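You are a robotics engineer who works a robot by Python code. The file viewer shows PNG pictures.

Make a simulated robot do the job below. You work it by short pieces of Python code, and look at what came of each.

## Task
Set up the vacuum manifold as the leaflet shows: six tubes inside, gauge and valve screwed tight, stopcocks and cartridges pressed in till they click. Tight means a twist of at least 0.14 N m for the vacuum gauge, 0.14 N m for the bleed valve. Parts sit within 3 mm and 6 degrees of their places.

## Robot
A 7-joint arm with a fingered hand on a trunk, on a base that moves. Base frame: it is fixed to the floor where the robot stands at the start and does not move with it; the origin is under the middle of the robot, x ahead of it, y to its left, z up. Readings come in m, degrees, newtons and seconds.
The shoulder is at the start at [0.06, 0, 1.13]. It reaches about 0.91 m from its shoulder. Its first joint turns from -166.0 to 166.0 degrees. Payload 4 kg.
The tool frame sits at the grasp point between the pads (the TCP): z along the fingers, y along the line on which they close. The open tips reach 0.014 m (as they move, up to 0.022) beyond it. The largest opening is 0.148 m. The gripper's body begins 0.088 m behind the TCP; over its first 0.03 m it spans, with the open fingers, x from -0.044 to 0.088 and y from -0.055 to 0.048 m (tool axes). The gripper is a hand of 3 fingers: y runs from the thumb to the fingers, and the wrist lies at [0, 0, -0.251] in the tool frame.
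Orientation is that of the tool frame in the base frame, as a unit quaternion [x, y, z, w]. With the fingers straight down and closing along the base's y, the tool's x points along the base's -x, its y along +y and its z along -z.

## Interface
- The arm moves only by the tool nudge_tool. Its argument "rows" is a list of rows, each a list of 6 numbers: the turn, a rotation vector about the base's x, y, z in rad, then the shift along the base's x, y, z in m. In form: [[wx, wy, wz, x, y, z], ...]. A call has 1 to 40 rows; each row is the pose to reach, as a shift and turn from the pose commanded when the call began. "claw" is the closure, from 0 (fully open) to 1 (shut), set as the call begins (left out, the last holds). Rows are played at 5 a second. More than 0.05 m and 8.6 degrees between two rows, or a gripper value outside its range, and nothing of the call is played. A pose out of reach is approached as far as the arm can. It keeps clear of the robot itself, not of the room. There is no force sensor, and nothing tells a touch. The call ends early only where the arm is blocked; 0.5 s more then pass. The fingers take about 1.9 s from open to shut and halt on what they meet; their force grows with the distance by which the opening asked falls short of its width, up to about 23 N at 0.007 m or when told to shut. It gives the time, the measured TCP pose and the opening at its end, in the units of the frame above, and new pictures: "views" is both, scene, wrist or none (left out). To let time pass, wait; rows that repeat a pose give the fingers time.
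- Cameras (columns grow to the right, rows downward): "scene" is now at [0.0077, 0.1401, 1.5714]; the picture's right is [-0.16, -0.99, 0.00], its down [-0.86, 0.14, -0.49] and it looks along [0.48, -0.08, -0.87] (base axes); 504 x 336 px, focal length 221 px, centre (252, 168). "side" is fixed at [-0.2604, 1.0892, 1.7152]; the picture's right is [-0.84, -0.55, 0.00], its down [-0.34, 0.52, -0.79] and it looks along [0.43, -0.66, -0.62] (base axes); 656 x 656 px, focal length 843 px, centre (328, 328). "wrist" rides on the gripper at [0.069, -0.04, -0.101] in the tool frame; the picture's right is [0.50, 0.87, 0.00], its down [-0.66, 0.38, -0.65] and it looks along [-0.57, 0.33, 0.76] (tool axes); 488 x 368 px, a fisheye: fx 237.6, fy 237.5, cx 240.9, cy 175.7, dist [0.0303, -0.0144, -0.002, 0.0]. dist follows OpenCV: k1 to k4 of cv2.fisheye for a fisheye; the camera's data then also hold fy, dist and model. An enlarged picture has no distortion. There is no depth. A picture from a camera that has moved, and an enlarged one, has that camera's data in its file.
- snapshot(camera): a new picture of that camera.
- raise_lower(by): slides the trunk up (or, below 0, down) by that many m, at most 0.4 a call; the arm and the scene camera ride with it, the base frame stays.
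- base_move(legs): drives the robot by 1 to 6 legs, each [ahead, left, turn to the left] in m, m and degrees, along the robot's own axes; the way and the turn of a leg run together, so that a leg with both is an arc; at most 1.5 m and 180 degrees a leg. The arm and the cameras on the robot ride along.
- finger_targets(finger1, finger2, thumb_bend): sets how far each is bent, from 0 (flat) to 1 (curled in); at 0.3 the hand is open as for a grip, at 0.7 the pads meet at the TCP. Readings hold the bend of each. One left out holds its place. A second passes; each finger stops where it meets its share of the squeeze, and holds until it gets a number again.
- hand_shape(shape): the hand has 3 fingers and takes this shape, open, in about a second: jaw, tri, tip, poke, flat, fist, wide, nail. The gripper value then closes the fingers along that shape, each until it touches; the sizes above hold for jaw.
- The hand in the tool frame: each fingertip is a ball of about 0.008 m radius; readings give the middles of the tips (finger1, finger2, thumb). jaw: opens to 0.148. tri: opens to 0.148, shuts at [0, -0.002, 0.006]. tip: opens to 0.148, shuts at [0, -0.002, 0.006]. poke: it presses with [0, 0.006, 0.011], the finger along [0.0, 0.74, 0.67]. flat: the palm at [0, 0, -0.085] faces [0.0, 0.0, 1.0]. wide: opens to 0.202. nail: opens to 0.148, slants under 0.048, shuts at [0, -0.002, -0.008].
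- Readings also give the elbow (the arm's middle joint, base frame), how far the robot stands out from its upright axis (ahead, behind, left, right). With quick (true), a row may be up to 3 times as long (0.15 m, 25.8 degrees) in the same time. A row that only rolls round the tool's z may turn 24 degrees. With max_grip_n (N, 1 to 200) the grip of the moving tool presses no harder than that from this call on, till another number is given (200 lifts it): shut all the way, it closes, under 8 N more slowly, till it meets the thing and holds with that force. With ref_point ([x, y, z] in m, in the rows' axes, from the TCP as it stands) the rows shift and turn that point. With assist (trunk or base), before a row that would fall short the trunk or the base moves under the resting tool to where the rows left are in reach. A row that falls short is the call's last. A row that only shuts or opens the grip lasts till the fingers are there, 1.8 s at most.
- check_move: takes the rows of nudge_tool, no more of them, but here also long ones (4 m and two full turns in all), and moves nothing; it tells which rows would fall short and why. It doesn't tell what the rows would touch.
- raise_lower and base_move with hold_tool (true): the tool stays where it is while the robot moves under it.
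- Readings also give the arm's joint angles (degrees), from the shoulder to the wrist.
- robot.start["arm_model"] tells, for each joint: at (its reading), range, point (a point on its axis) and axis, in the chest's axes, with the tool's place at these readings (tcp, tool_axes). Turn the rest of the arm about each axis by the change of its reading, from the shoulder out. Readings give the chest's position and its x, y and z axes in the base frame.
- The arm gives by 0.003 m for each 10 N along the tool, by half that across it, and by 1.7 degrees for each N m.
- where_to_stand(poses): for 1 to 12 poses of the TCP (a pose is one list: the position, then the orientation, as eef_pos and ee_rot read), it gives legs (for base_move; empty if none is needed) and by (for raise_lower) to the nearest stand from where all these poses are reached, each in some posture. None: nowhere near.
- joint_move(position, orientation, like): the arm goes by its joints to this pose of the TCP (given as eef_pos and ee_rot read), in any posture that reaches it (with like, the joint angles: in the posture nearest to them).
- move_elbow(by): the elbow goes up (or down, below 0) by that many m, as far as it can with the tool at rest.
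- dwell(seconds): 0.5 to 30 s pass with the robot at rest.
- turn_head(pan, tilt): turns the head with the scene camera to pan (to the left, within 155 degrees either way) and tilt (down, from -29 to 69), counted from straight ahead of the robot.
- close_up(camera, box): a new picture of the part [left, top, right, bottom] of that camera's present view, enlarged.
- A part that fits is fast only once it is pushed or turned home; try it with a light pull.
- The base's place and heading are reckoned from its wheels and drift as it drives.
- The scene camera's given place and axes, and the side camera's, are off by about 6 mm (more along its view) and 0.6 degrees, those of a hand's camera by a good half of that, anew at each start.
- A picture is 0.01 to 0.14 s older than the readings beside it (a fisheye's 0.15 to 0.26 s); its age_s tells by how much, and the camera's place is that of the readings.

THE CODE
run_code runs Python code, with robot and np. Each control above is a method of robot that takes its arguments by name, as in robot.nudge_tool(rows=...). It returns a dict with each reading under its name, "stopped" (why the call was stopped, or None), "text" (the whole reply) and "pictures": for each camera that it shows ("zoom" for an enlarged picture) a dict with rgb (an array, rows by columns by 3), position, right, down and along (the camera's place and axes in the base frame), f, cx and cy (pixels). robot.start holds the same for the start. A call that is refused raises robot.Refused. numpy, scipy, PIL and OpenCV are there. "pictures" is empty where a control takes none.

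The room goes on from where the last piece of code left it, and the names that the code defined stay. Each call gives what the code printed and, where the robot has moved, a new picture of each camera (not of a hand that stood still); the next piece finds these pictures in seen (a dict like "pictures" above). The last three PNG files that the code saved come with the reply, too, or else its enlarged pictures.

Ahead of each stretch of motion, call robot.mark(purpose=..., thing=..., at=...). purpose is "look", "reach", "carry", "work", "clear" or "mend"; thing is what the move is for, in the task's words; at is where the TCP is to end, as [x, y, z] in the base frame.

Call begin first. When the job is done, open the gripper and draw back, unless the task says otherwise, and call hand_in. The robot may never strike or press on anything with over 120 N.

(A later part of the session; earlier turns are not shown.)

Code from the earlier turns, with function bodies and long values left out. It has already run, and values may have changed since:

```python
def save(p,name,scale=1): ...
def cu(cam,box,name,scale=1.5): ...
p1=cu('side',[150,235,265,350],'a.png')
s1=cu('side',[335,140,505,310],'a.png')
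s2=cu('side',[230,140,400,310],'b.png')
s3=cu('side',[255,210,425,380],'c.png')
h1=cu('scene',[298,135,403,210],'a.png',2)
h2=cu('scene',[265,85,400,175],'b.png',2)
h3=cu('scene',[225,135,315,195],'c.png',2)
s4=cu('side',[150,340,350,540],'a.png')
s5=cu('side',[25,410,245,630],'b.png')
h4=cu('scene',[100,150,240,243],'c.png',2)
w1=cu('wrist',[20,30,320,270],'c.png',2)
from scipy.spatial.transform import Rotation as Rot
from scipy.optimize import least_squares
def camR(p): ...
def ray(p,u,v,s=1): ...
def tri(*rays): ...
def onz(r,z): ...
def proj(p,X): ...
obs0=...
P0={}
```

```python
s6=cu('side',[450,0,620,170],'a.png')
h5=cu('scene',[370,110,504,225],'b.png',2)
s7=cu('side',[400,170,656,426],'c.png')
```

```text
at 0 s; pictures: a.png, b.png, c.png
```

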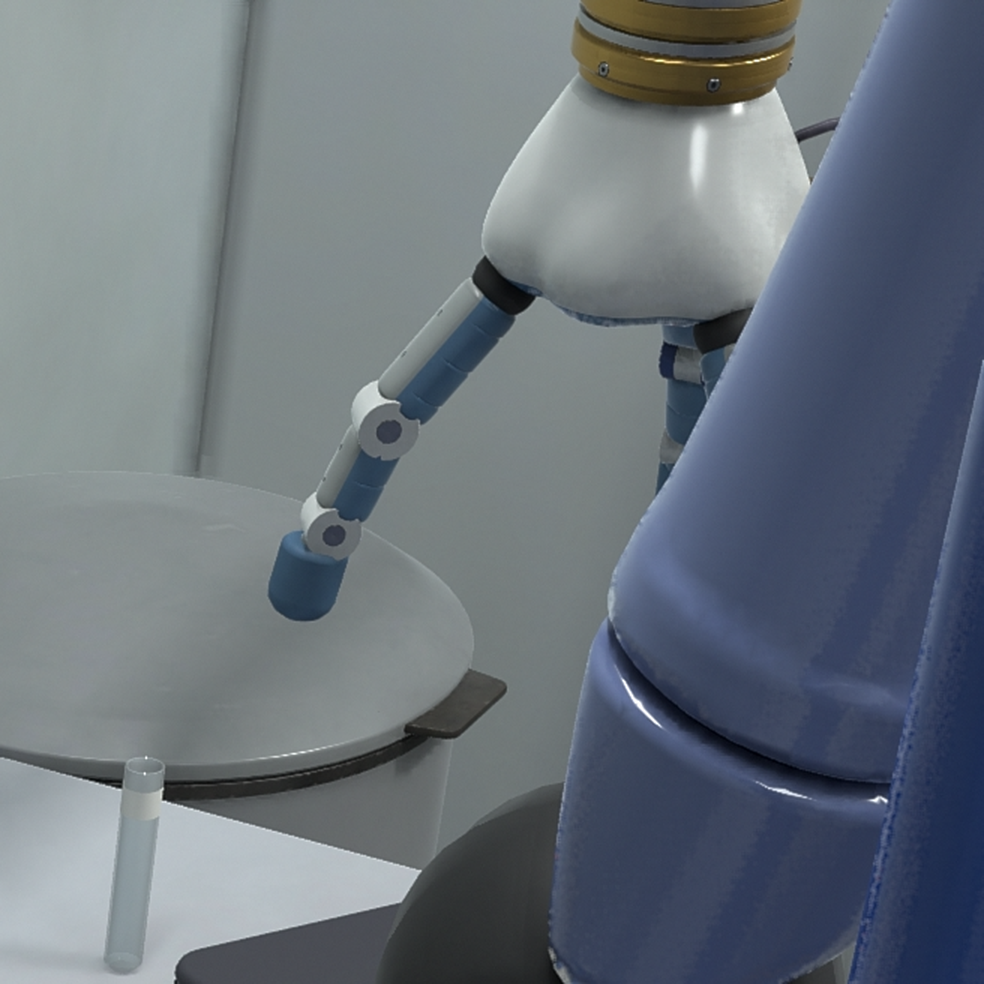

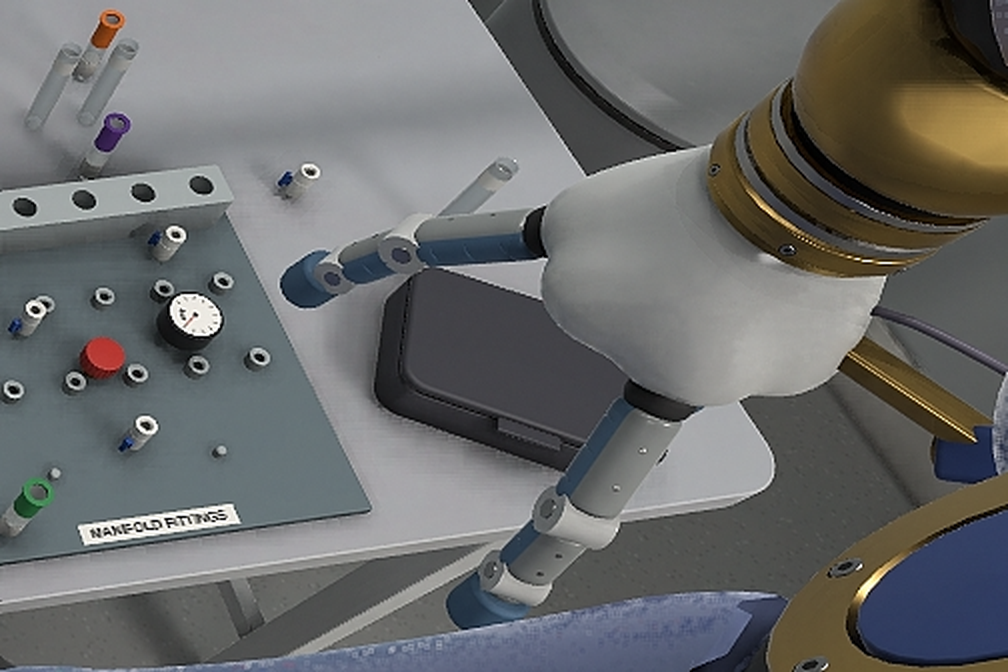

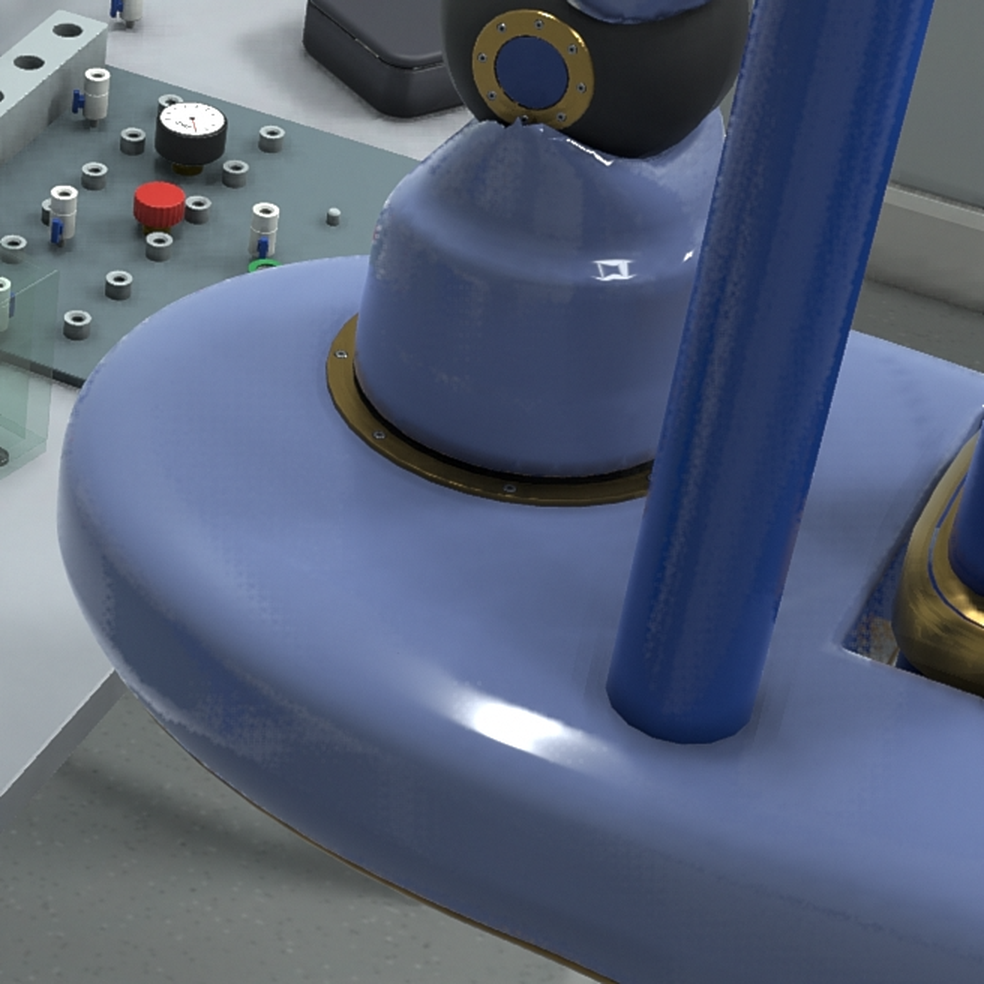

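```python
w2=cu('wrist',[110,80,240,180],'a.png',2)
w3=cu('wrist',[210,130,340,240],'b.png',2)
w4=cu('wrist',[110,160,230,260],'c.png',2)
print(w2['rgb'].shape,w2['f'])
```

```text
(488, 488, 3) 759.2
at 0 s; pictures: a.png, b.png, c.png
```

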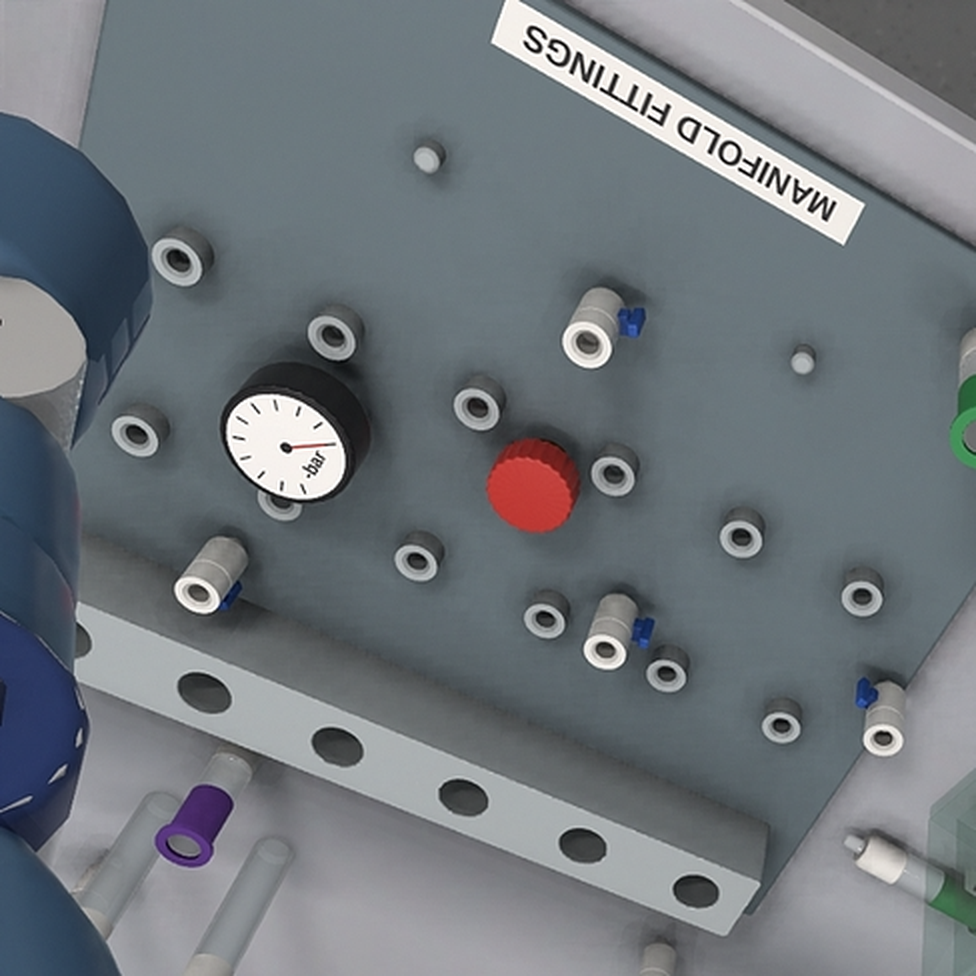

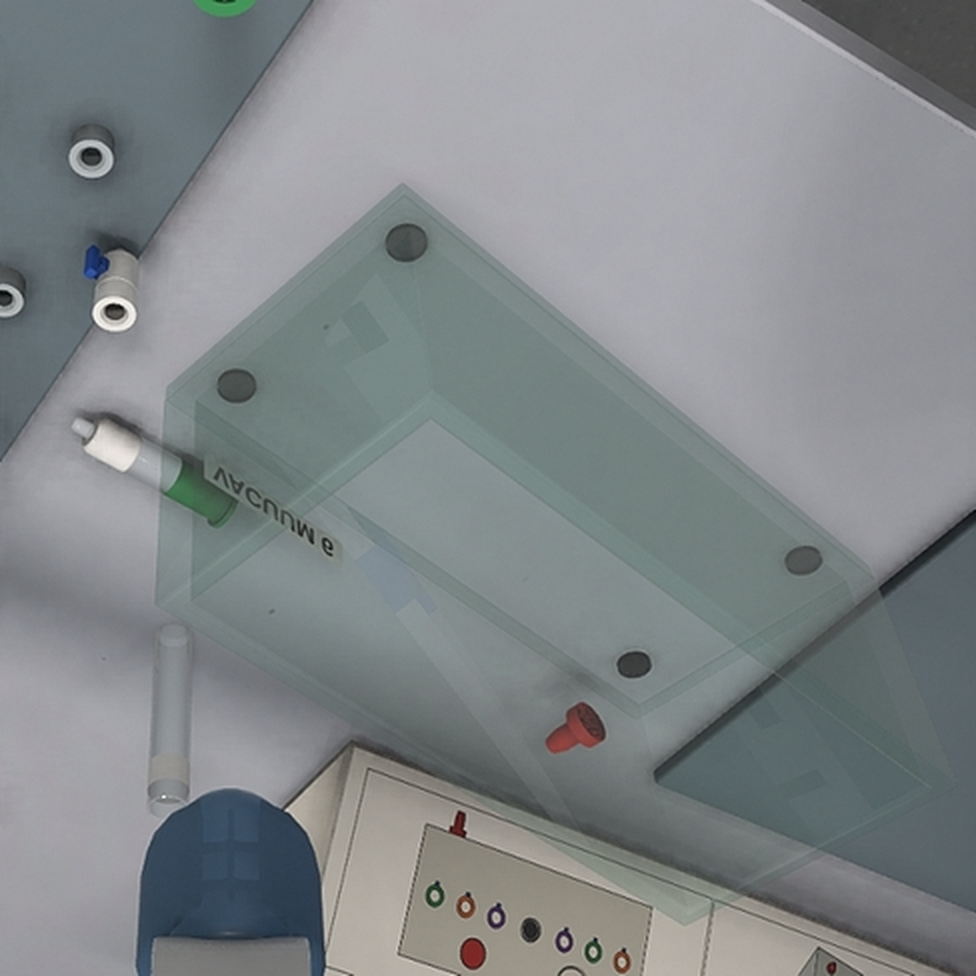

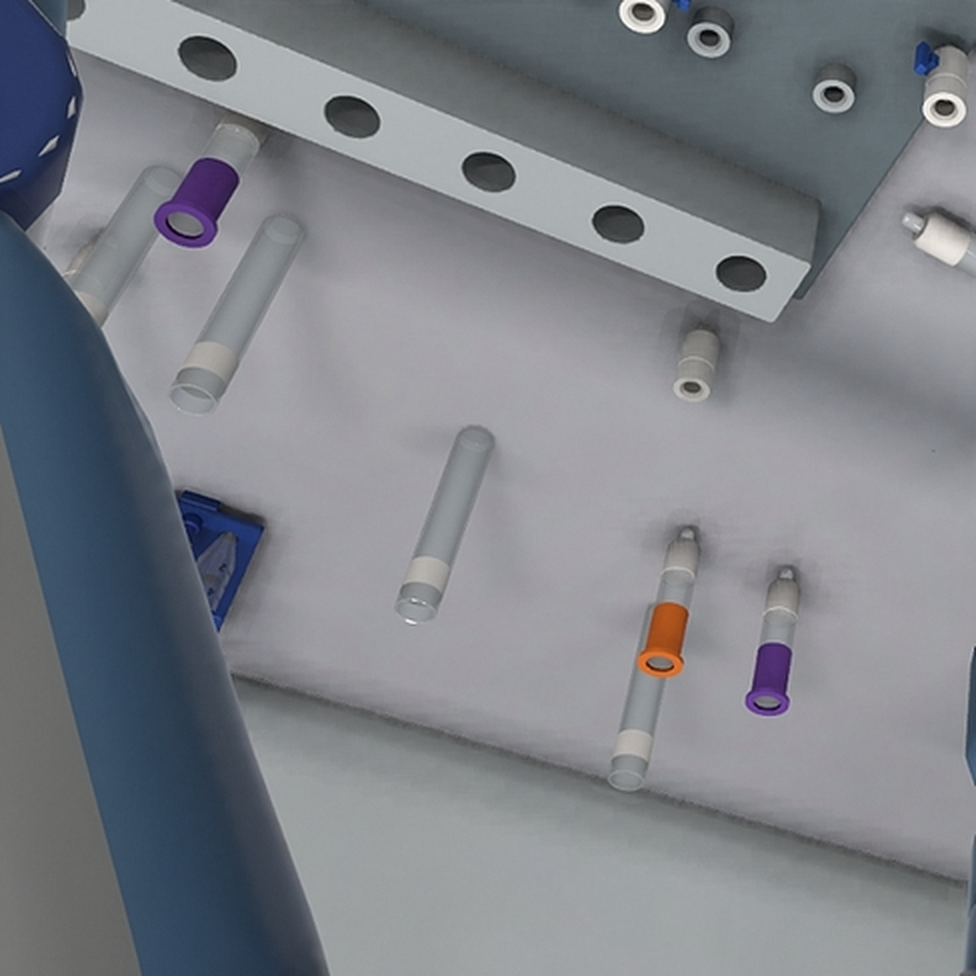

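```python
from scipy.sparse import lil_matrix
class DB: pass
db=DB(); db.obs=[]; db.groups={}; db.frames={}; db.toolobs=[]; db.extra=[]
db.cam={c:np.zeros(6) for c in('side','scene','wrist')}; db.fr={}; db.stand={0:np.zeros(3)}; db.P={}
STAND=0; FRAME=0
def tag(p,cam,frame=None,stand=None):
    p['cam']=cam; p['frame']=FRAME if frame is None else frame; p['stand']=STAND if stand is None else stand; return p
for p in (s1,s2,s3,s4,s5,s6,s7): tag(p,'side')
for p in (h1,h2,h3,h4,h5): tag(p,'scene')
for p in (w1,w2,w3,w4): tag(p,'wrist')
def add(name,p,u,v,s=1,sig=None):
    if sig is None: sig=max(1.5/s,0.5)
    db.obs.append((name,p,u/s,v/s,sig))
for k,v in obs0.items():
    if k in('gre2top','gre2tip','ch4','ch2','ch3','ch1','tubeAb','tubeBb'): continue
    for o in v: add(k,*o)
def addm(p,s,d,sig=None):
    for k,(u,v) in d.items(): add(k,p,u,v,s,sig)
addm(w2,2,dict(gauge=(286.5,447.5),valve=(530,489),sc6=(587,343),sc3=(198,593),sc4=(605,650),sc5=(883,738),pur2=(185,845),blk1=(696,890),blk2=(583,845),blk3=(463,797),blk4=(338,746),blk5=(204,692),
  ka1=(781,726),ka2=(666,675),ka3=(545,620),ka4=(416,562),ka6=(136,436),kb1=(862,598),kb2=(741,538),kb3=(613,475),kb4=(477,408),kb5=(332,336),kb6=(178,260),peg1=(802,363),peg2=(427,159)))
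addm(h1,2,dict(blk2=(281,104),blk3=(372,93),blk4=(462,82),blk5=(553,71),ka1=(216,266),ka2=(309,254),ka4=(493,230),ka5=(584,218),ka6=(675,206),kb1=(258,386),kb2=(353,373),kb3=(449,361),kb4=(544,348),kb5=(638,336),kb6=(732,323),peg1=(419,502),peg2=(673,466),gre1=(393,531)))
addm(s1,1.5,dict(blk2=(232,423),blk3=(297,369),blk4=(359,318),blk5=(419,267),ka1=(331,597),ka2=(396,539),ka4=(518,430),ka5=(576,378),kb1=(492,654),kb2=(555,594),kb3=(616,536),kb4=(674,480),kb5=(731,426),kb6=(785,374),peg2=(878,494)))
addm(w3,2,dict(foot2=(237,384),foot3=(407,241),foot4=(803,559),foot1=(634,663),matc=(654,776)))
addm(h3,2,dict(matc=(47,241)))
addm(p1,1.5,dict(matc=(761,765)))if False else None
tag(p1,'side'); add('matc',p1,761,765,1.5)
addm(w4,2,dict(tubeD=(193,399),tubeB=(416,609),tubeA=(626,780),ora1=(661,662),pur1=(767,701),sc1=(692,387)))
addm(w1,2,dict(tubeF=(234,430),gre1=(788,478)),sig=1)
addm(s6,1.5,dict(tubeF=(145,767))); addm(h5,2,dict(tubeF=(507,167)))
addm(s5,1.5,dict(lidp2=(292,346),lidp3=(383,379),lidp4=(599,454),lidp5=(696,488),studA=(404,281),studB=(709,386)))
addm(h4,2,dict(lidp2=(171,236),lidp3=(175,289),lidp4=(184,420),lidp5=(188,481),studA=(243,243),studB=(261,428),rackh2=(548,198),rackh3=(559,252),rackh4=(585,387),rackh5=(597,450)))
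addm(s4,1.5,dict(rackh2=(260,242),rackh3=(357,271),rackh4=(583,340),rackh5=(684,371)))
db.groups={'tubetop':['tube'+c for c in 'ABCDEF'],'cart':['pur1','pur2','ora1','ora2'],'sock':['ka%d'%i for i in range(1,7)]+['kb%d'%i for i in range(1,7)],
 'blk':['blk%d'%i for i in range(1,7)],'feet':['foot%d'%i for i in range(1,5)],'lidp':['lidp%d'%i for i in range(1,7)],'lidc':['lidc%d'%i for i in range(1,5)],'rackh':['rackh%d'%i for i in range(1,7)],'sct':['sc1','sc2'],'scm':['sc3','sc4','sc5','sc6']}
def Rz(a): c,s=np.cos(a),np.sin(a); return np.array([[c,-s,0],[s,c,0],[0,0,1.]])
def standT(v): # reading frame -> world
    return Rz(v[2]),np.array([v[0],v[1],0])
def campose(p,cam=None,fr=None,st=None):
    cam=cam or db.cam; fr=db.fr if fr is None else fr; st=st or db.stand
    if '_R' not in p: p['_R']=camR(p)
    R=p['_R']; o=np.array(p['position'],float); c=cam[p['cam']]
    key=(p['cam'],p['frame'])
    if key in fr: c=c+fr[key]
    o=o+R@c[:3]; R=R@Rot.from_rotvec(c[3:]).as_matrix()
    if p['cam']!='side':
        Rs,ts=standT(st.get(p['stand'],np.zeros(3))); o=Rs@o+ts; R=Rs@R
    return o,R
def cor(p):
    o,R=campose(p); q={k:v for k,v in p.items() if k!='_R'}; q['position']=o; q['right'],q['down'],q['along']=R.T; return q
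def BA(verbose=True,frsig=(0.0004,0.0012),scsig=(0.0003,0.0006)):
    from collections import defaultdict
    by=defaultdict(list)
    for o in db.obs: by[o[0]].append(o)
    names=[n for n in by if len({(o[1]['cam'],o[1]['frame'] if o[1]['cam']=='wrist' else o[1]['stand']) for o in by[n]})>=2]
    obs=[o for n in names for o in by[n]]
    for n in names:
        if n not in db.P: db.P[n]=tri(*[ray(cor(o[1]),o[2],o[3]) for o in by[n]])[0]
    allp=[o[1] for o in obs]+[o[1] for o in db.toolobs]
    frs=sorted({(p['cam'],p['frame']) for p in allp if p['cam']!='side'})
    sts=sorted({p['stand'] for p in allp if p['cam']!='side'}-{0})
    cams=['side','scene','wrist']
    x0=np.concatenate([db.cam[c] for c in cams]+[db.fr.get(f,np.zeros(6)) for f in frs]+[db.stand.get(s,np.zeros(3)) for s in sts]+[db.P[n] for n in names])
    i1=18;i2=i1+6*len(frs);i3=i2+3*len(sts); idx={n:i for i,n in enumerate(names)}
    pics={}
    for o in obs: pics.setdefault(id(o[1]),(o[1],[]))[1].append(o)
    pk=[(p,np.array([idx[o[0]] for o in L]),np.array([[o[2],o[3]] for o in L]),np.array([o[4] for o in L]),L) for p,L in pics.values()]
    def unpack(x):
        cam={c:x[6*i:6*i+6] for i,c in enumerate(cams)}; fr={f:x[i1+6*i:i1+6*i+6] for i,f in enumerate(frs)}
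        st=dict(db.stand); st.update({s:x[i2+3*i:i2+3*i+3] for i,s in enumerate(sts)}); return cam,fr,st,x[i3:].reshape(-1,3)
    def res(x):
        cam,fr,st,P=unpack(x); out=[]
        for p,ii,uv,sg,L in pk:
            o,R=campose(p,cam,fr,st); c=(P[ii]-o)@R
            out.append(((c[:,:2]/c[:,2:]*p['f']+[p['cx'],p['cy']]-uv)/sg[:,None]).ravel())
        for X,p,u,v,sg in db.toolobs:   # X given in the reading frame of that stand
            o,R=campose(p,cam,fr if p['cam']!='wrist' else {},st); Rs,ts=standT(st[p['stand']]); c=(Rs@X+ts-o)@R
            out.append((c[:2]/c[2]*p['f']+[p['cx'],p['cy']]-[u,v])/sg)
        for c in cams:
            k=0.58 if c=='wrist' else 1
            out.append(cam[c]/(k*np.array([.005,.005,.008,.008,.008,.008])))
        for f in frs:
            a,b=frsig if f[0]=='wrist' else scsig
            out.append(fr[f]/np.array([a]*3+[b]*3))
        for s in sts: out.append(st[s]/np.array([.02,.02,.03]))
        for g,L in db.groups.items():
            z=np.array([P[idx[n],2] for n in L if n in idx])
            if len(z)>1: out.append((z-z.mean())/0.0003)
        for fn in db.extra: out.append(np.atleast_1d(fn(lambda n:P[idx[n]],cam)))
        return np.concatenate(out)
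    sol=least_squares(res,x0,x_scale=1e-3,loss='soft_l1',f_scale=2.0,max_nfev=25)
    cam,fr,st,P=unpack(sol.x); db.cam=cam; db.fr.update(fr); db.stand=st
    for n in names: db.P[n]=P[idx[n]].copy()
    try: C=np.linalg.inv(sol.jac.T@sol.jac); sd=np.sqrt(np.diag(C))
    except: sd=np.zeros_like(x0)
    db.sd={n:sd[i3+3*idx[n]:i3+3*idx[n]+3] for n in names}
    r=res(sol.x); k=0
    if verbose:
        print('cost',round(sol.cost,1),'nres',len(r),'npar',len(x0))
        for p,ii,uv,sg,L in pk:
            for o in L:
                e=r[k:k+2];k+=2
                if np.hypot(*e)>3: print(' big',o[0],p['cam'],p['frame'],e)
        for o in db.toolobs:
            e=r[k:k+2];k+=2
            if np.hypot(*e)>2: print(' big tool',o[1]['cam'],o[1]['frame'],e)
        for i,c in enumerate(cams): print(c,(cam[c][:3]*1000).round(1),np.degrees(cam[c][3:]).round(2),'sd',(sd[6*i:6*i+3]*1000).round(1),np.degrees(sd[6*i+3:6*i+6]).round(2))
        for s in sts: print('stand',s,st[s][:2]*1000,np.degrees(st[s][2]))
def show(*pre):
    for n in sorted(db.P):
        if any(n.startswith(a) for a in pre): print(n,db.P[n],(db.sd.get(n,np.zeros(3))*1000).round(1))
import time; t=time.time(); BA(); print(time.time()-t); show('')
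```

```text
cost 22.7 nres 415 npar 228
side [0.2 4.  6.4] [-0.33 -0.14  0.06] sd [3.9 3.9 7.6] [0.11 0.14 0.13]
scene [-0.7 -0.7 -9.1] [ 0.32 -0.27 -0.16] sd [2.9 2.8 4.1] [0.15 0.16 0.15]
wrist [-0.5  0.4 -0.6] [ 0.05 -0.19  0.05] sd [2.7 2.6 3.8] [0.15 0.17 0.15]
8.477280616760254
blk1 [ 0.5034 -0.2126  0.7875] [3.9 3.3 4.2]
blk2 [ 0.5031 -0.2585  0.7875] [3.9 3.4 4.2]
blk3 [ 0.5026 -0.3048  0.7875] [4.  3.5 4.2]
blk4 [ 0.502  -0.3505  0.7874] [4.  3.6 4.2]
blk5 [ 0.5017 -0.3968  0.7874] [4.1 3.7 4.2]
blk6 [ 0.5012 -0.4429  0.7875] [4.1 4.  4.2]
foot1 [0.4871 0.1079 0.7463] [3.7 3.4 4.3]
foot2 [ 0.4381 -0.117   0.7463] [3.6 3.1 4.3]
foot3 [ 0.3539 -0.0987  0.7463] [3.4 3.  4.3]
foot4 [0.4029 0.1262 0.7463] [3.4 3.3 4.3]
gauge [ 0.3956 -0.3945  0.7848] [3.7 3.6 4.3]
gre1 [ 0.2681 -0.2185  0.8239] [3.4 3.2 4.8]
ka1 [ 0.4336 -0.2116  0.7619] [3.6 3.2 4.3]
ka2 [ 0.4332 -0.2577  0.762 ] [3.7 3.3 4.3]
ka4 [ 0.4323 -0.3498  0.7619] [3.8 3.5 4.3]
ka5 [ 0.4316 -0.3955  0.7619] [3.9 3.7 4.3]
ka6 [ 0.4315 -0.4418  0.7619] [3.9 3.8 4.3]
kb1 [ 0.3685 -0.2109  0.7619] [3.5 3.1 4.3]
kb2 [ 0.368  -0.257   0.7619] [3.5 3.2 4.3]
kb3 [ 0.3674 -0.3031  0.7619] [3.5 3.3 4.3]
kb4 [ 0.367  -0.3492  0.7619] [3.6 3.4 4.3]
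kb5 [ 0.3663 -0.3953  0.7619] [3.6 3.6 4.3]
kb6 [ 0.3659 -0.4413  0.7619] [3.7 3.7 4.3]
lidc1 [0.5412 0.5515 0.7597] [4.2 4.9 4.3]
lidc2 [0.2762 0.503  0.7597] [3.3 4.3 4.3]
lidc3 [0.2548 0.6196 0.7598] [3.4 4.8 4.3]
lidc4 [0.5198 0.6688 0.7598] [4.2 5.3 4.3]
lidknob [0.3983 0.5853 0.7845] [3.7 4.8 4.3]
lidp1 [0.5062 0.6054 0.7701] [4.  5.  4.3]
lidp2 [0.4717 0.599  0.77  ] [3.9 4.9 4.3]
lidp3 [0.4375 0.5928 0.77  ] [3.8 4.9 4.3]
lidp4 [0.3587 0.5781 0.7701] [3.6 4.7 4.3]
lidp5 [0.3243 0.5718 0.7701] [3.5 4.6 4.3]
lidp6 [0.2901 0.5653 0.7701] [3.4 4.6 4.3]
matc [0.542  0.1625 0.7501] [3.9 3.6 4.3]
ora1 [ 0.7044 -0.1604  0.8143] [4.7 3.6 4.2]
ora2 [ 0.6487 -0.4187  0.8142] [4.7 4.2 4.2]
peg1 [ 0.3025 -0.2655  0.7599] [3.4 3.1 4.4]
peg2 [ 0.3015 -0.3856  0.759 ] [3.5 3.5 4.3]
pur1 [ 0.7091 -0.1096  0.8142] [4.6 3.6 4.2]
pur2 [ 0.5485 -0.3839  0.8142] [4.2 3.8 4.2]
rackb1 [0.4832 0.4361 0.7554] [3.8 4.3 4.4]
rackb2 [0.2362 0.3925 0.7561] [3.2 3.8 4.3]
rackb3 [0.2529 0.2935 0.7564] [3.1 3.5 4.3]
rackh1 [0.4764 0.3835 0.8059] [3.7 4.1 4.1]
rackh2 [0.4419 0.3774 0.8059] [3.6 4.  4.1]
rackh3 [0.4075 0.3711 0.8059] [3.5 3.9 4.1]
rackh4 [0.3286 0.3573 0.8059] [3.3 3.8 4.1]
rackh5 [0.2942 0.3514 0.8058] [3.2 3.7 4.1]
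rackh6 [0.2599 0.3452 0.8059] [3.1 3.7 4.1]
rackknob [0.3677 0.3645 0.8435] [3.4 3.8 4. ]
sc1 [ 0.5781 -0.2032  0.7778] [4.2 3.4 4.3]
sc2 [ 0.5064 -0.5377  0.7778] [4.3 4.4 4.3]
sc3 [ 0.4625 -0.4071  0.7863] [3.9 3.7 4.2]
sc4 [ 0.4166 -0.2826  0.7863] [3.6 3.3 4.2]
sc5 [ 0.4028 -0.1835  0.7863] [3.5 3.1 4.2]
sc6 [ 0.317  -0.3257  0.7863] [3.4 3.3 4.2]
studA [0.4616 0.5587 0.7692] [3.8 4.8 4.3]
studB [0.3484 0.5378 0.7691] [3.5 4.5 4.3]
tubeA [ 0.7644 -0.1489  0.8343] [4.9 3.7 4.2]
tubeB [ 0.688  -0.2631  0.8343] [4.7 3.7 4.2]
tubeC [ 0.5675 -0.0715  0.8344] [4.  3.3 4.2]
tubeD [ 0.6071 -0.3624  0.8343] [4.4 3.8 4.2]
tubeE [ 0.6039 -0.4055  0.8344] [4.5 4.  4.2]
tubeF [ 0.4533 -0.6305  0.8343] [4.3 4.7 4.2]
valve [ 0.379  -0.3248  0.7753] [3.6 3.4 4.3]
at 0 s; pictures: none, as the robot has not moved
```

```python
R0=np.diag([-1.,1,-1])
def RY(psi): return Rz(np.radians(psi))@R0
def yaw_of(R): M=R@R0.T; return np.degrees(np.arctan2(M[1,0],M[0,0]))
class S: pass
st=S(); st.r=robot.start
st.p=np.array(robot.start['eef_pos']); st.R=RY(0)
def row(p,R): return list(Rot.from_matrix(R@st.R.T).as_rotvec())+list(np.array(p)-st.p)
def chk(*poses):
    r=robot.check_move(rows=[row(p,RY(y) if np.isscalar(y) else y) for p,y in poses]); return r
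for nm,p,y in [('rack',[0.3677,0.3645,0.84],0),('lid',[0.398,0.585,0.785],0),('tubeA',[0.764,-0.149,0.83],-60),('tubeB',[0.688,-0.263,0.83],-60),('tubeF',[0.453,-0.63,0.83],-60),('ora2',[0.649,-0.419,0.81],-60),('pur1',[0.709,-0.11,0.81],-60),('sc2',[0.506,-0.538,0.78],-60),('gre1',[0.268,-0.2185,0.82],-60)]:
    r=chk(([0.35,-0.25,1.05],y/2),(p,y)); print(nm,r['text'][:600].replace('\n',' | '));print()
```

```text
rack every row is in reach | fingertips at the last pose, as now bent (base frame): [[0.297, 0.406, 0.834], [0.439, 0.406, 0.834], [0.368, 0.283, 0.834]]

lid would fall short: row 2 (row 2: the arm is stretched; short by 0.021 m and 0.0 degrees; no clear posture reaches the last pose from here; it does with the base 0.071 m ahead and 0.071 to the left; it does with the tool turned by [30.0, 0.0, 0.0] degrees about the base axes; with assist the robot looks for a place from which the rows are in reach) | fingertips at the last pose, as now bent (base frame): [[0.327, 0.626, 0.779], [0.469, 0.626, 0.779], [0.398, 0.503, 0.779]]

tubeA would fall short: row 2 (row 2: the arm is stretched; short by 0.069 m and 4.0 degrees; no clear posture reaches the last pose from here; it does with the base 0.2 m ahead and 0.0 to the left; it does with the tool turned by [-8.0, -29.0, 0.0] degrees about the base axes; with assist the robot looks for a place from which the rows are in reach) | fingertips at the last pose, as now bent (base frame): [[0.764, -0.067, 0.824], [0.835, -0.19, 0.824], [0.693, -0.19, 0.824]]

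tubeB would fall short: row 2 (row 2: the arm is stretched; short by 0.022 m and 2.0 degrees; no clear posture reaches the last pose from here; it does with the base 0.1 m ahead and 0.0 to the left; it does with the tool turned by [-8.0, -29.0, 0.0] degrees about the base axes; with assist the robot looks for a place from which the rows are in reach) | fingertips at the last pose, as now bent (base frame): [[0.688, -0.181, 0.824], [0.759, -0.304, 0.824], [0.617, -0.304, 0.824]]

tubeF would fall short: row 2 (row 2: the arm is stretched; short by 0.093 m and 6.0 degrees; no clear posture reaches the last pose from here; it does with the base 0.0 m ahead and -0.2 to the left; with assist the robot looks for a place from which the rows are in reach) | fingertips at the last pose, as now bent (base frame): [[0.453, -0.548, 0.824], [0.524, -0.671, 0.824], [0.382, -0.671, 0.824]]

ora2 would fall short: row 2 (row 2: the arm is stretched; short by 0.071 m and 5.0 degrees; no clear posture reaches the last pose from here; it does with the base 0.2 m ahead and 0.0 to the left; it does with the tool turned by [-8.0, -29.0, 0.0] degrees about the base axes; with assist the robot looks for a place from which the rows are in reach) | fingertips at the last pose, as now bent (base frame): [[0.649, -0.337, 0.804], [0.72, -0.46, 0.804], [0.578, -0.46, 0.804]]

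pur1 every row is in reach | fingertips at the last pose, as now bent (base frame): [[0.709, -0.028, 0.804], [0.78, -0.151, 0.804], [0.638, -0.151, 0.804]]

sc2 would fall short: row 2 (row 2: the arm is stretched; short by 0.048 m and 3.0 degrees; no clear posture reaches the last pose from here; it does with the base 0.071 m ahead and -0.071 to the left; it does with the tool turned by [-8.0, -29.0, 0.0] degrees about the base axes; with assist the robot looks for a place from which the rows are in reach) | fingertips at the last pose, as now bent (base frame): [[0.506, -0.456, 0.774], [0.577, -0.579, 0.774], [0.435, -0.579, 0.774]]

gre1 every row is in reach | fingertips at the last pose, as now bent (base frame): [[0.268, -0.136, 0.814], [0.339, -0.259, 0.814], [0.197, -0.259, 0.814]]
at 0 s; pictures: scene, wrist, side
```

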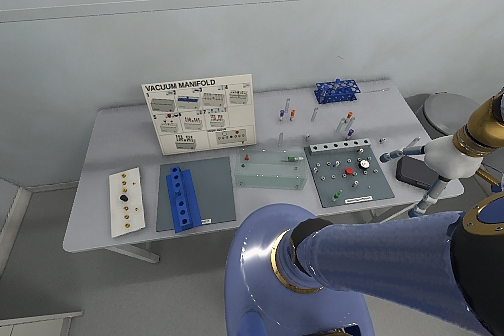

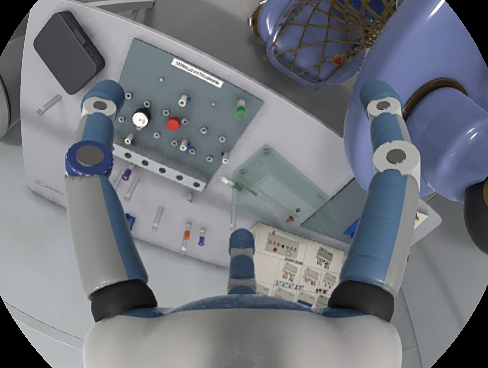

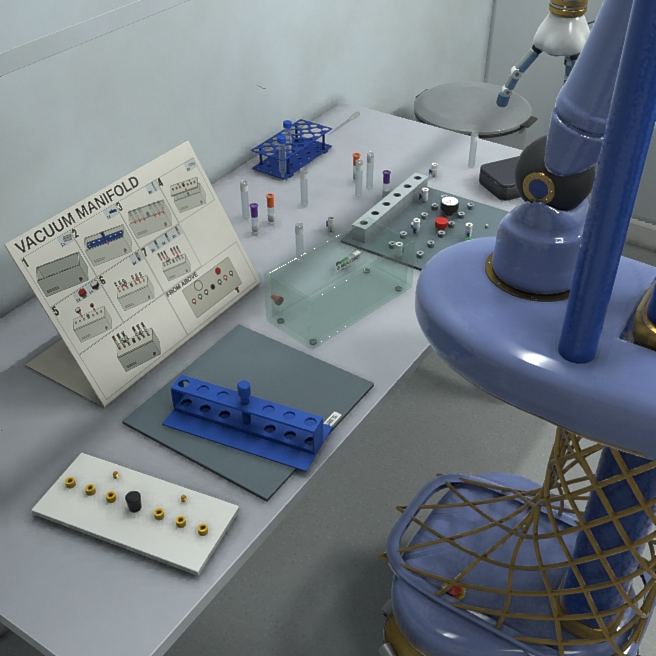

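```python
sc0=tag(dict(robot.start['pictures']['scene']),'scene'); sd0=tag(dict(robot.start['pictures']['side']),'side'); wr0=tag(dict(robot.start['pictures']['wrist']),'wrist')
for uv in [(275,204),(255,210),(240,224),(229,248),(225,280),(300,208),(315,215)]:
    print('chest scene',uv,[onz(ray(cor(sc0),*uv),z)[:2] for z in(0.90,0.93,0.96)])
for uv in [(416,300),(420,275),(440,252),(470,240),(425,335),(450,365),(500,400),(560,425)]:
    print('chest side',uv,[onz(ray(cor(sd0),*uv),z)[:2] for z in(0.87,0.90,0.93,0.96)])
for uv in [(75,250),(150,240),(230,229),(330,214),(420,202),(97,110),(390,80)]: print('table',onz(ray(cor(sc0),*uv),0.744))
print('leaflet',onz(ray(cor(sc0),257,147),0.744),onz(ray(cor(sc0),163,156),0.744))
print('leaflet top',tri(ray(cor(sc0),252,74),ray(cor(sd0),189,141)),tri(ray(cor(sc0),142,84),ray(cor(sd0),5,245)))
def Q(psi): return list(Rot.from_matrix(RY(psi)).as_quat())
ch=[[0.42,0.0,0.95]+Q(-60),[0.396,-0.105,0.85]+Q(-60),[0.444,0.11,0.85]+Q(-60)]
print(robot.where_to_stand(poses=ch+[[0.764,-0.149,0.83]+Q(-60),[0.453,-0.63,0.83]+Q(-60),[0.649,-0.419,0.81]+Q(-60)]))
print(robot.where_to_stand(poses=ch+[[0.398,0.585,0.785]+Q(0)]))
_=cu('side',[370,380,656,656],'a.png')
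```

```text
chest scene (275, 204) [array([0.2406, 0.031 ]), array([0.2302, 0.0358]), array([0.2198, 0.0407])]
chest scene (255, 210) [array([0.2308, 0.0982]), array([0.2208, 0.1001]), array([0.2108, 0.102 ])]
chest scene (240, 224) [array([0.1937, 0.1512]), array([0.1853, 0.1508]), array([0.1769, 0.1504])]
chest scene (229, 248) [array([0.1284, 0.1922]), array([0.1229, 0.19  ]), array([0.1174, 0.1877])]
chest scene (225, 280) [array([0.0466, 0.2118]), array([0.0447, 0.2087]), array([0.0428, 0.2056])]
chest scene (300, 208) [array([ 0.215 , -0.0454]), array([ 0.2057, -0.0372]), array([ 0.1964, -0.0289])]
chest scene (315, 215) [array([ 0.1853, -0.0862]), array([ 0.1773, -0.0761]), array([ 0.1693, -0.0661])]
chest side (416, 300) [array([0.235 , 0.0661]), array([0.2173, 0.1026]), array([0.1996, 0.1392]), array([0.1819, 0.1757])]
chest side (420, 275) [array([ 0.2638, -0.0015]), array([0.2451, 0.0375]), array([0.2264, 0.0764]), array([0.2076, 0.1154])]
chest side (440, 252) [array([ 0.2678, -0.0846]), array([ 0.249 , -0.0426]), array([ 0.2301, -0.0007]), array([0.2112, 0.0412])]
chest side (470, 240) [array([ 0.24, -0.15]), array([ 0.2221, -0.1057]), array([ 0.2043, -0.0614]), array([ 0.1864, -0.0172])]
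chest side (425, 335) [array([0.1789, 0.1398]), array([0.1632, 0.1737]), array([0.1476, 0.2076]), array([0.1319, 0.2415])]
chest side (450, 365) [array([0.1134, 0.183 ]), array([0.1   , 0.2153]), array([0.0867, 0.2477]), array([0.0734, 0.28  ])]
chest side (500, 400) [array([0.0185, 0.2126]), array([0.0085, 0.2439]), array([-0.0014,  0.2752]), array([-0.0113,  0.3065])]
chest side (560, 425) [array([-0.0723,  0.2138]), array([-0.079,  0.245]), array([-0.0857,  0.2763]), array([-0.0924,  0.3075])]
table [0.236  0.7526 0.744 ]
table [0.2298 0.4879 0.744 ]
table [0.2243 0.1931 0.744 ]
table [ 0.2217 -0.1971  0.744 ]
table [ 0.2133 -0.5677  0.744 ]
table [0.933  0.8023 0.744 ]
table [ 0.9113 -0.7805  0.744 ]
leaflet [0.5779 0.0308 0.744 ] [0.5955 0.4561 0.744 ]
leaflet top (array([0.7417, 0.0277, 1.0077]), [np.float64(0.7), np.float64(0.7)]) (array([0.7495, 0.4488, 1.0072]), [np.float64(1.9), np.float64(1.9)])
{'stopped': None, 'text': 'legs: [[0.225, -0.375, 0.0]]\nby: 0.0', 'legs': [[0.225, -0.375, 0.0]], 'by': 0.0, 'pictures': {}}
{'stopped': None, 'text': 'legs: [[0.075, 0.15, 0.0]]\nby: 0.0', 'legs': [[0.075, 0.15, 0.0]], 'by': 0.0, 'pictures': {}}
at 0 s; pictures: scene, wrist, side, a.png
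```

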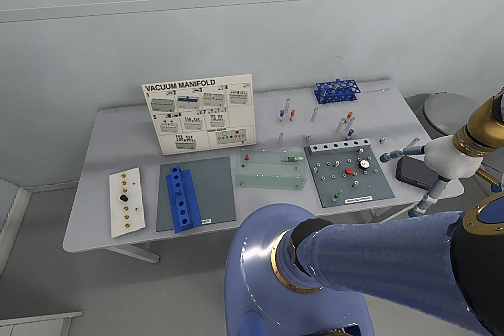

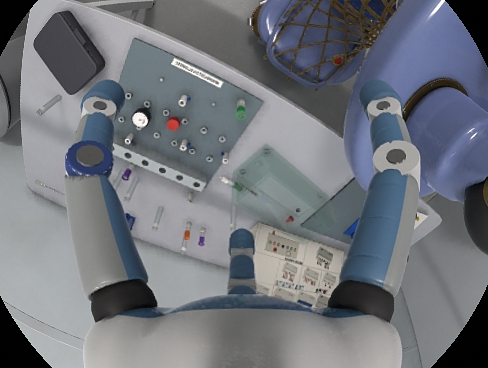

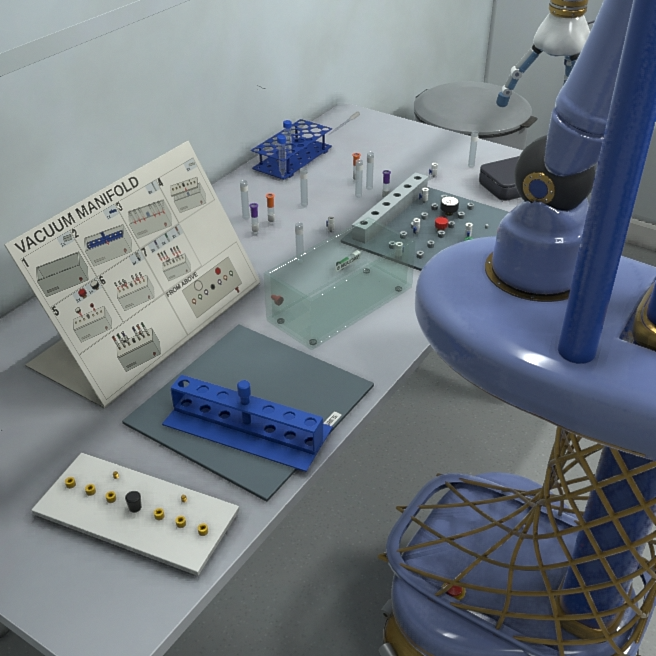

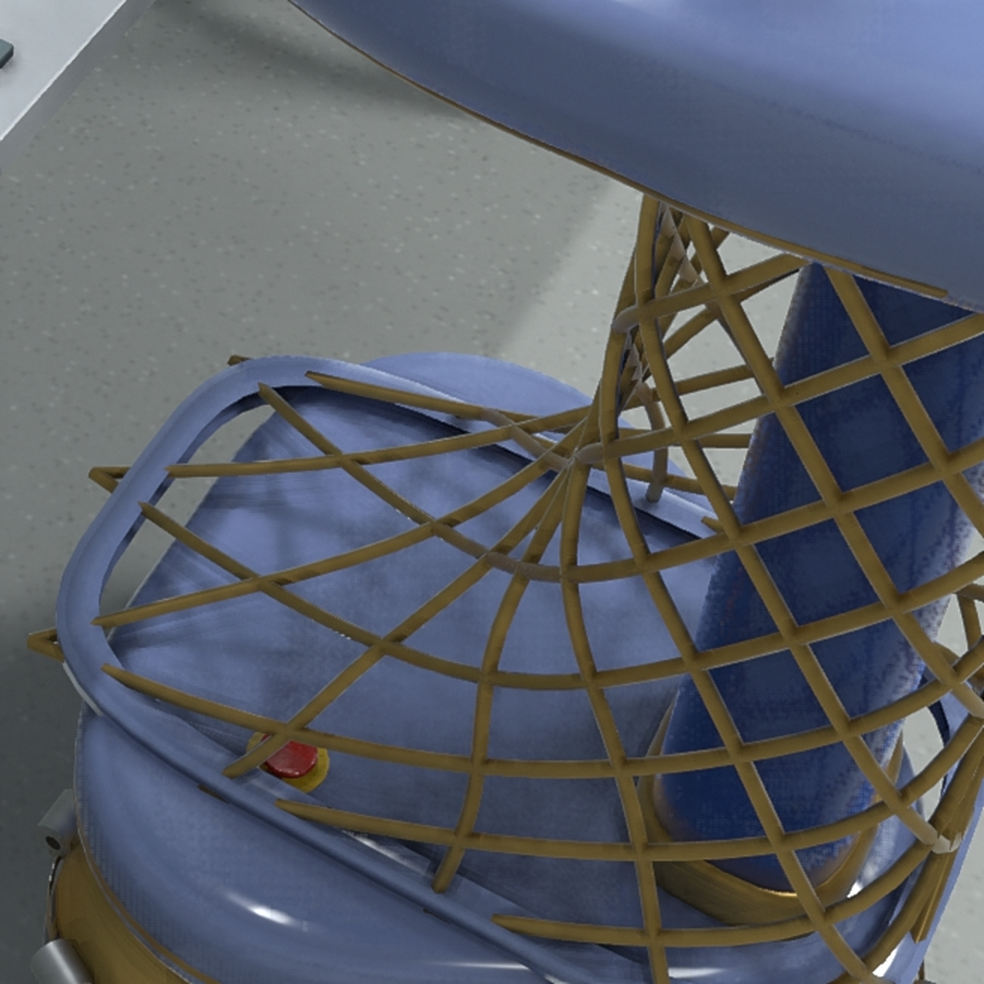

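```python
st.yaw=0.; st.tilt=np.zeros(3); st.log=[]
def RR(yaw,tilt=(0,0,0)): return Rot.from_rotvec(tilt).as_matrix()@RY(yaw)
def W2R(X,stand=None):  # world -> reading frame
    Rs,ts=standT(db.stand[STAND if stand is None else stand]); return Rs.T@(np.array(X,float)-ts)
def R2W(X,stand=None):
    Rs,ts=standT(db.stand[STAND if stand is None else stand]); return Rs@np.array(X,float)+ts
def wp(p,yaw=None,tilt=None,v=0.22,b=0.04,w=40): return dict(p=np.array(p,float),yaw=yaw,tilt=tilt,v=v,b=b,w=w)
def plan(wps,acc=0.45):
    Q=[np.r_[st.p,st.yaw,st.tilt]]
    for w in wps: Q.append(np.r_[w['p'],Q[-1][3] if w['yaw'] is None else w['yaw'],Q[-1][4:] if w['tilt'] is None else w['tilt']])
    Q=np.array(Q); n=len(wps); pts=[Q[0]]; lim=[(wps[0]['v'],wps[0]['w'])]
    L=[max(np.linalg.norm(Q[i+1,:3]-Q[i,:3]),1e-6) for i in range(n)]
    fin=[0]+[min(wps[i-1]['b']/L[i],0.5) for i in range(1,n)]; fout=[min(wps[i]['b']/L[i],0.5) for i in range(n-1)]+[0]
    for i in range(n):
        a=Q[i]+(Q[i+1]-Q[i])*fin[i]; b=Q[i+1]-(Q[i+1]-Q[i])*fout[i]
        for s in np.linspace(0,1,60)[1:]: pts.append(a+(b-a)*s); lim.append((wps[i]['v'],wps[i]['w']))
        if i<n-1:
            c=Q[i+1]+(Q[i+2]-Q[i+1])*fin[i+1]
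            for s in np.linspace(0,1,30)[1:]: pts.append((1-s)**2*b+2*s*(1-s)*Q[i+1]+s*s*c); lim.append((wps[i]['v']*(1-s)+s*wps[i+1]['v'],wps[i]['w']))
    pts=np.array(pts); lim=np.array(lim); d=np.diff(pts,axis=0)
    Rs=Rot.from_matrix([RR(q[3],q[4:]) for q in pts]); ang=np.degrees((Rs[1:]*Rs[:-1].inv()).magnitude())
    dl=np.linalg.norm(d[:,:3],axis=1); ds=np.maximum(np.maximum(dl,ang*0.22/40),1e-9)
    vm=ds/np.maximum(np.maximum(dl/lim[1:,0],ang/lim[1:,1]),1e-9); vm[ds<1e-8]=1
    v=np.r_[0.01,np.minimum(vm[:-1],vm[1:]),0.01]
    for i in range(1,len(v)): v[i]=min(v[i],np.sqrt(v[i-1]**2+2*acc*ds[i-1]))
    for i in range(len(v)-2,-1,-1): v[i]=min(v[i],np.sqrt(v[i+1]**2+2*acc*0.7*ds[i]))
    T=np.r_[0,np.cumsum(np.maximum(2*ds/(v[1:]+v[:-1]),ds/vm))]; N=max(1,int(np.ceil(T[-1]/0.2)))
    ts=np.linspace(0,T[-1],N+1)[1:]
    return np.array([np.interp(ts,T,pts[:,k]) for k in range(7)]).T
def rows_of(qs): return [[float(x) for x in row(q[:3],RR(q[3],q[4:]))] for q in qs]
def status(r):
    Rm=Rot.from_quat(r['ee_rot']).as_matrix(); e=np.degrees(Rot.from_matrix(Rm@st.R.T).as_rotvec())
    print('t',r['t'],'pos',r['eef_pos'],'err mm',((np.array(r['eef_pos'])-st.p)*1000).round(1),'rot err',e.round(2),'w',r['width'],'J',r['joint angles'],'elb',np.round(r['elbow'],2),'chz',r['chest position'][2],'STOP' if r['stopped'] else '',r['stopped'] or '')
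def after(r):
    global FRAME
    FRAME+=1; st.r=r; st.log.append((FRAME,STAND,{k:v for k,v in r.items() if k not in('pictures','text')},st.p.copy(),st.R.copy())); status(r)
def play(qs,claw=None,grip=None,check=True):
    for k in range(0,len(qs),40):
        part=qs[k:k+40]; rows=rows_of(part)
        if check:
            c=robot.check_move(rows=rows)
            if not c['text'].startswith('every row'): print('CHECK',c['text']); raise RuntimeError('not in reach')
        kw={}
        if claw is not None: kw['claw']=float(claw)
        if grip is not None: kw['max_grip_n']=grip
        r=robot.nudge_tool(rows=rows,**kw)
        q=part[-1]; st.p=q[:3].copy(); st.yaw=float(q[3]); st.tilt=q[4:].copy(); st.R=RR(q[3],q[4:]); after(r)
        if r['stopped']: print(r['text']); raise RuntimeError('stopped')
    return r
def go(*wps,claw=None,grip=None,hold=0,check=True):
    qs=plan(list(wps))
    if hold: qs=np.r_[qs,[qs[-1]]*hold]
    return play(qs,claw,grip,check)
def dry(*wps):
    qs=plan(list(wps)); k=max(1,int(np.ceil(len(qs)/39))); rows=rows_of(np.r_[qs[:-1:k],qs[-1:]]); print(len(qs),robot.check_move(rows=rows)['text'][:500])
def grip(claw,n=None): return play(np.array([np.r_[st.p,st.yaw,st.tilt]]),claw,n,False)
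def cl(w): return 1-w/0.148
def mark(purpose,thing,at): robot.mark(purpose=purpose,thing=thing,at=[round(float(x),4) for x in at])
def zoom(cam,box,name=None,scale=None):
    r=robot.close_up(camera=cam,box=[int(round(x)) for x in box]); p=tag(r['pictures']['zoom'],cam)
    if name: save(p,name,scale or (1.5 if cam=='side' else 2))
    return p
def snap(cam): return tag(robot.snapshot(camera=cam)['pictures'][cam],cam)
SZ={'side':(656,656),'scene':(504,336),'wrist':(488,368)}
_sn={}
def look(cam,X,half,name=None,scale=None):
    key=(cam,FRAME)
    if key not in _sn: _sn[key]=snap(cam)
    u,v=proj(cor(_sn[key]),np.array(X,float))[0]; hv=half*(2/3 if cam=='scene' else 1); W,H=SZ[cam]
    u=np.clip(u,half,W-half); v=np.clip(v,hv,H-hv)
    return zoom(cam,[u-half,v-hv,u+half,v+hv],name,scale)
K=db.P['rackknob']
mark('reach','rack',[K[0],K[1],K[2]-0.008])
go(wp([0.37,-0.02,1.07],-5,b=0.15),wp([K[0],K[1],0.98],-20,b=0.07),wp([K[0],K[1],0.895],-20,v=0.12),claw=cl(0.05))
print(st.r['fingertips'],st.r['bend'])
```

```text
t 4.9 pos [0.3686, 0.3639, 0.8959] err mm [ 0.9 -0.6  0.9] rot err [-0.17  0.38 -0.15] w 0.05 J [-46.1, 39.1, 4.8, 100.5, -4.4, 40.8, -16.7] elb [0.23 0.18 1.37] chz 1.1287  
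[[0.0277, 0.0156, 0.0061], [-0.0276, 0.0169, 0.0065], [0.0, -0.033, 0.0061]] [0.57, 0.57, 0.56]
at 5 s; pictures: scene, wrist, side
```

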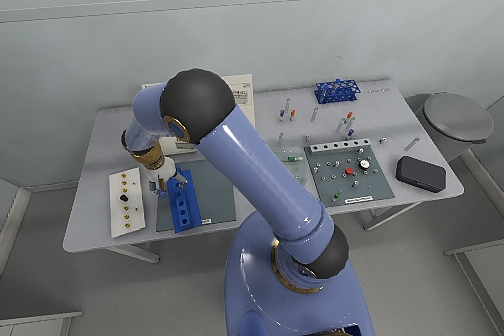

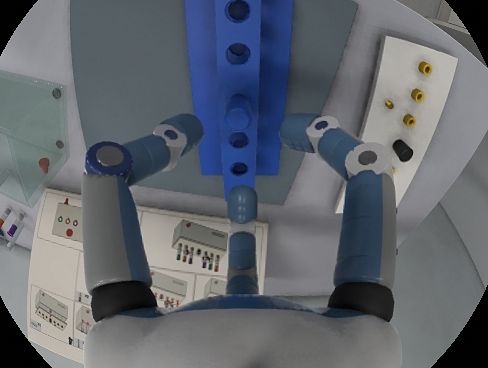

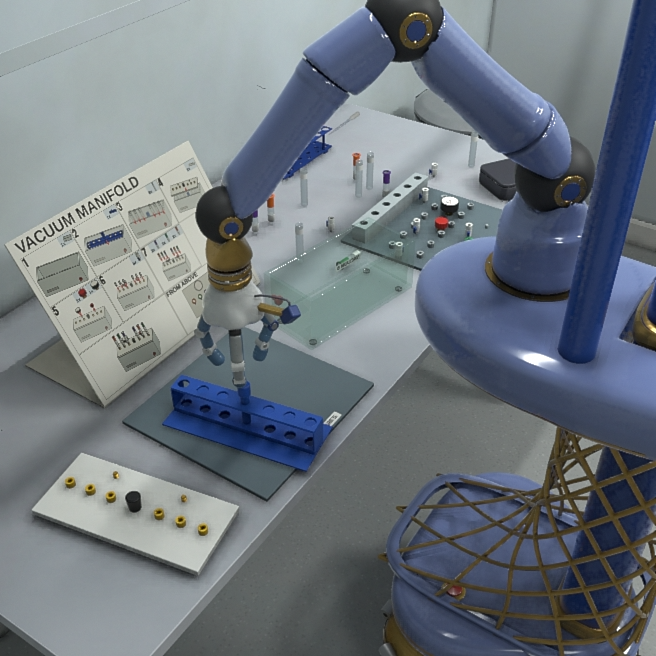

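```python
wa=zoom('wrist',[150,0,330,180],'a.png')
wb=zoom('wrist',[350,25,480,185],'b.png')
wc=zoom('wrist',[0,70,110,240],'c.png')
for p in (wa,wb,wc): print({k:v for k,v in p.items() if k!='rgb'})
```

```text
{'position': array([0.2908, 0.3506, 0.996 ]), 'right': array([-0.1727,  0.985 , -0.0013]), 'down': array([0.7477, 0.132 , 0.6507]), 'along': array([ 0.6412,  0.1114, -0.7593]), 'f': 499.2, 'cx': 246.6, 'cy': 477.6, 'age_s': 0.19, 'cam': 'wrist', 'frame': 1, 'stand': 0}
{'position': array([0.2908, 0.3506, 0.996 ]), 'right': array([-0.1727,  0.985 , -0.0013]), 'down': array([0.7477, 0.132 , 0.6507]), 'along': array([ 0.6412,  0.1114, -0.7593]), 'f': 221.4, 'cx': 13.0, 'cy': 474.6, 'age_s': 0.19, 'cam': 'wrist', 'frame': 1, 'stand': 0}
{'position': array([0.2908, 0.3506, 0.996 ]), 'right': array([-0.1727,  0.985 , -0.0013]), 'down': array([0.7477, 0.132 , 0.6507]), 'along': array([ 0.6412,  0.1114, -0.7593]), 'f': 402.3, 'cx': 723.1, 'cy': 312.9, 'age_s': 0.19, 'cam': 'wrist', 'frame': 1, 'stand': 0}
at 5 s; pictures: a.png, b.png, c.png
```

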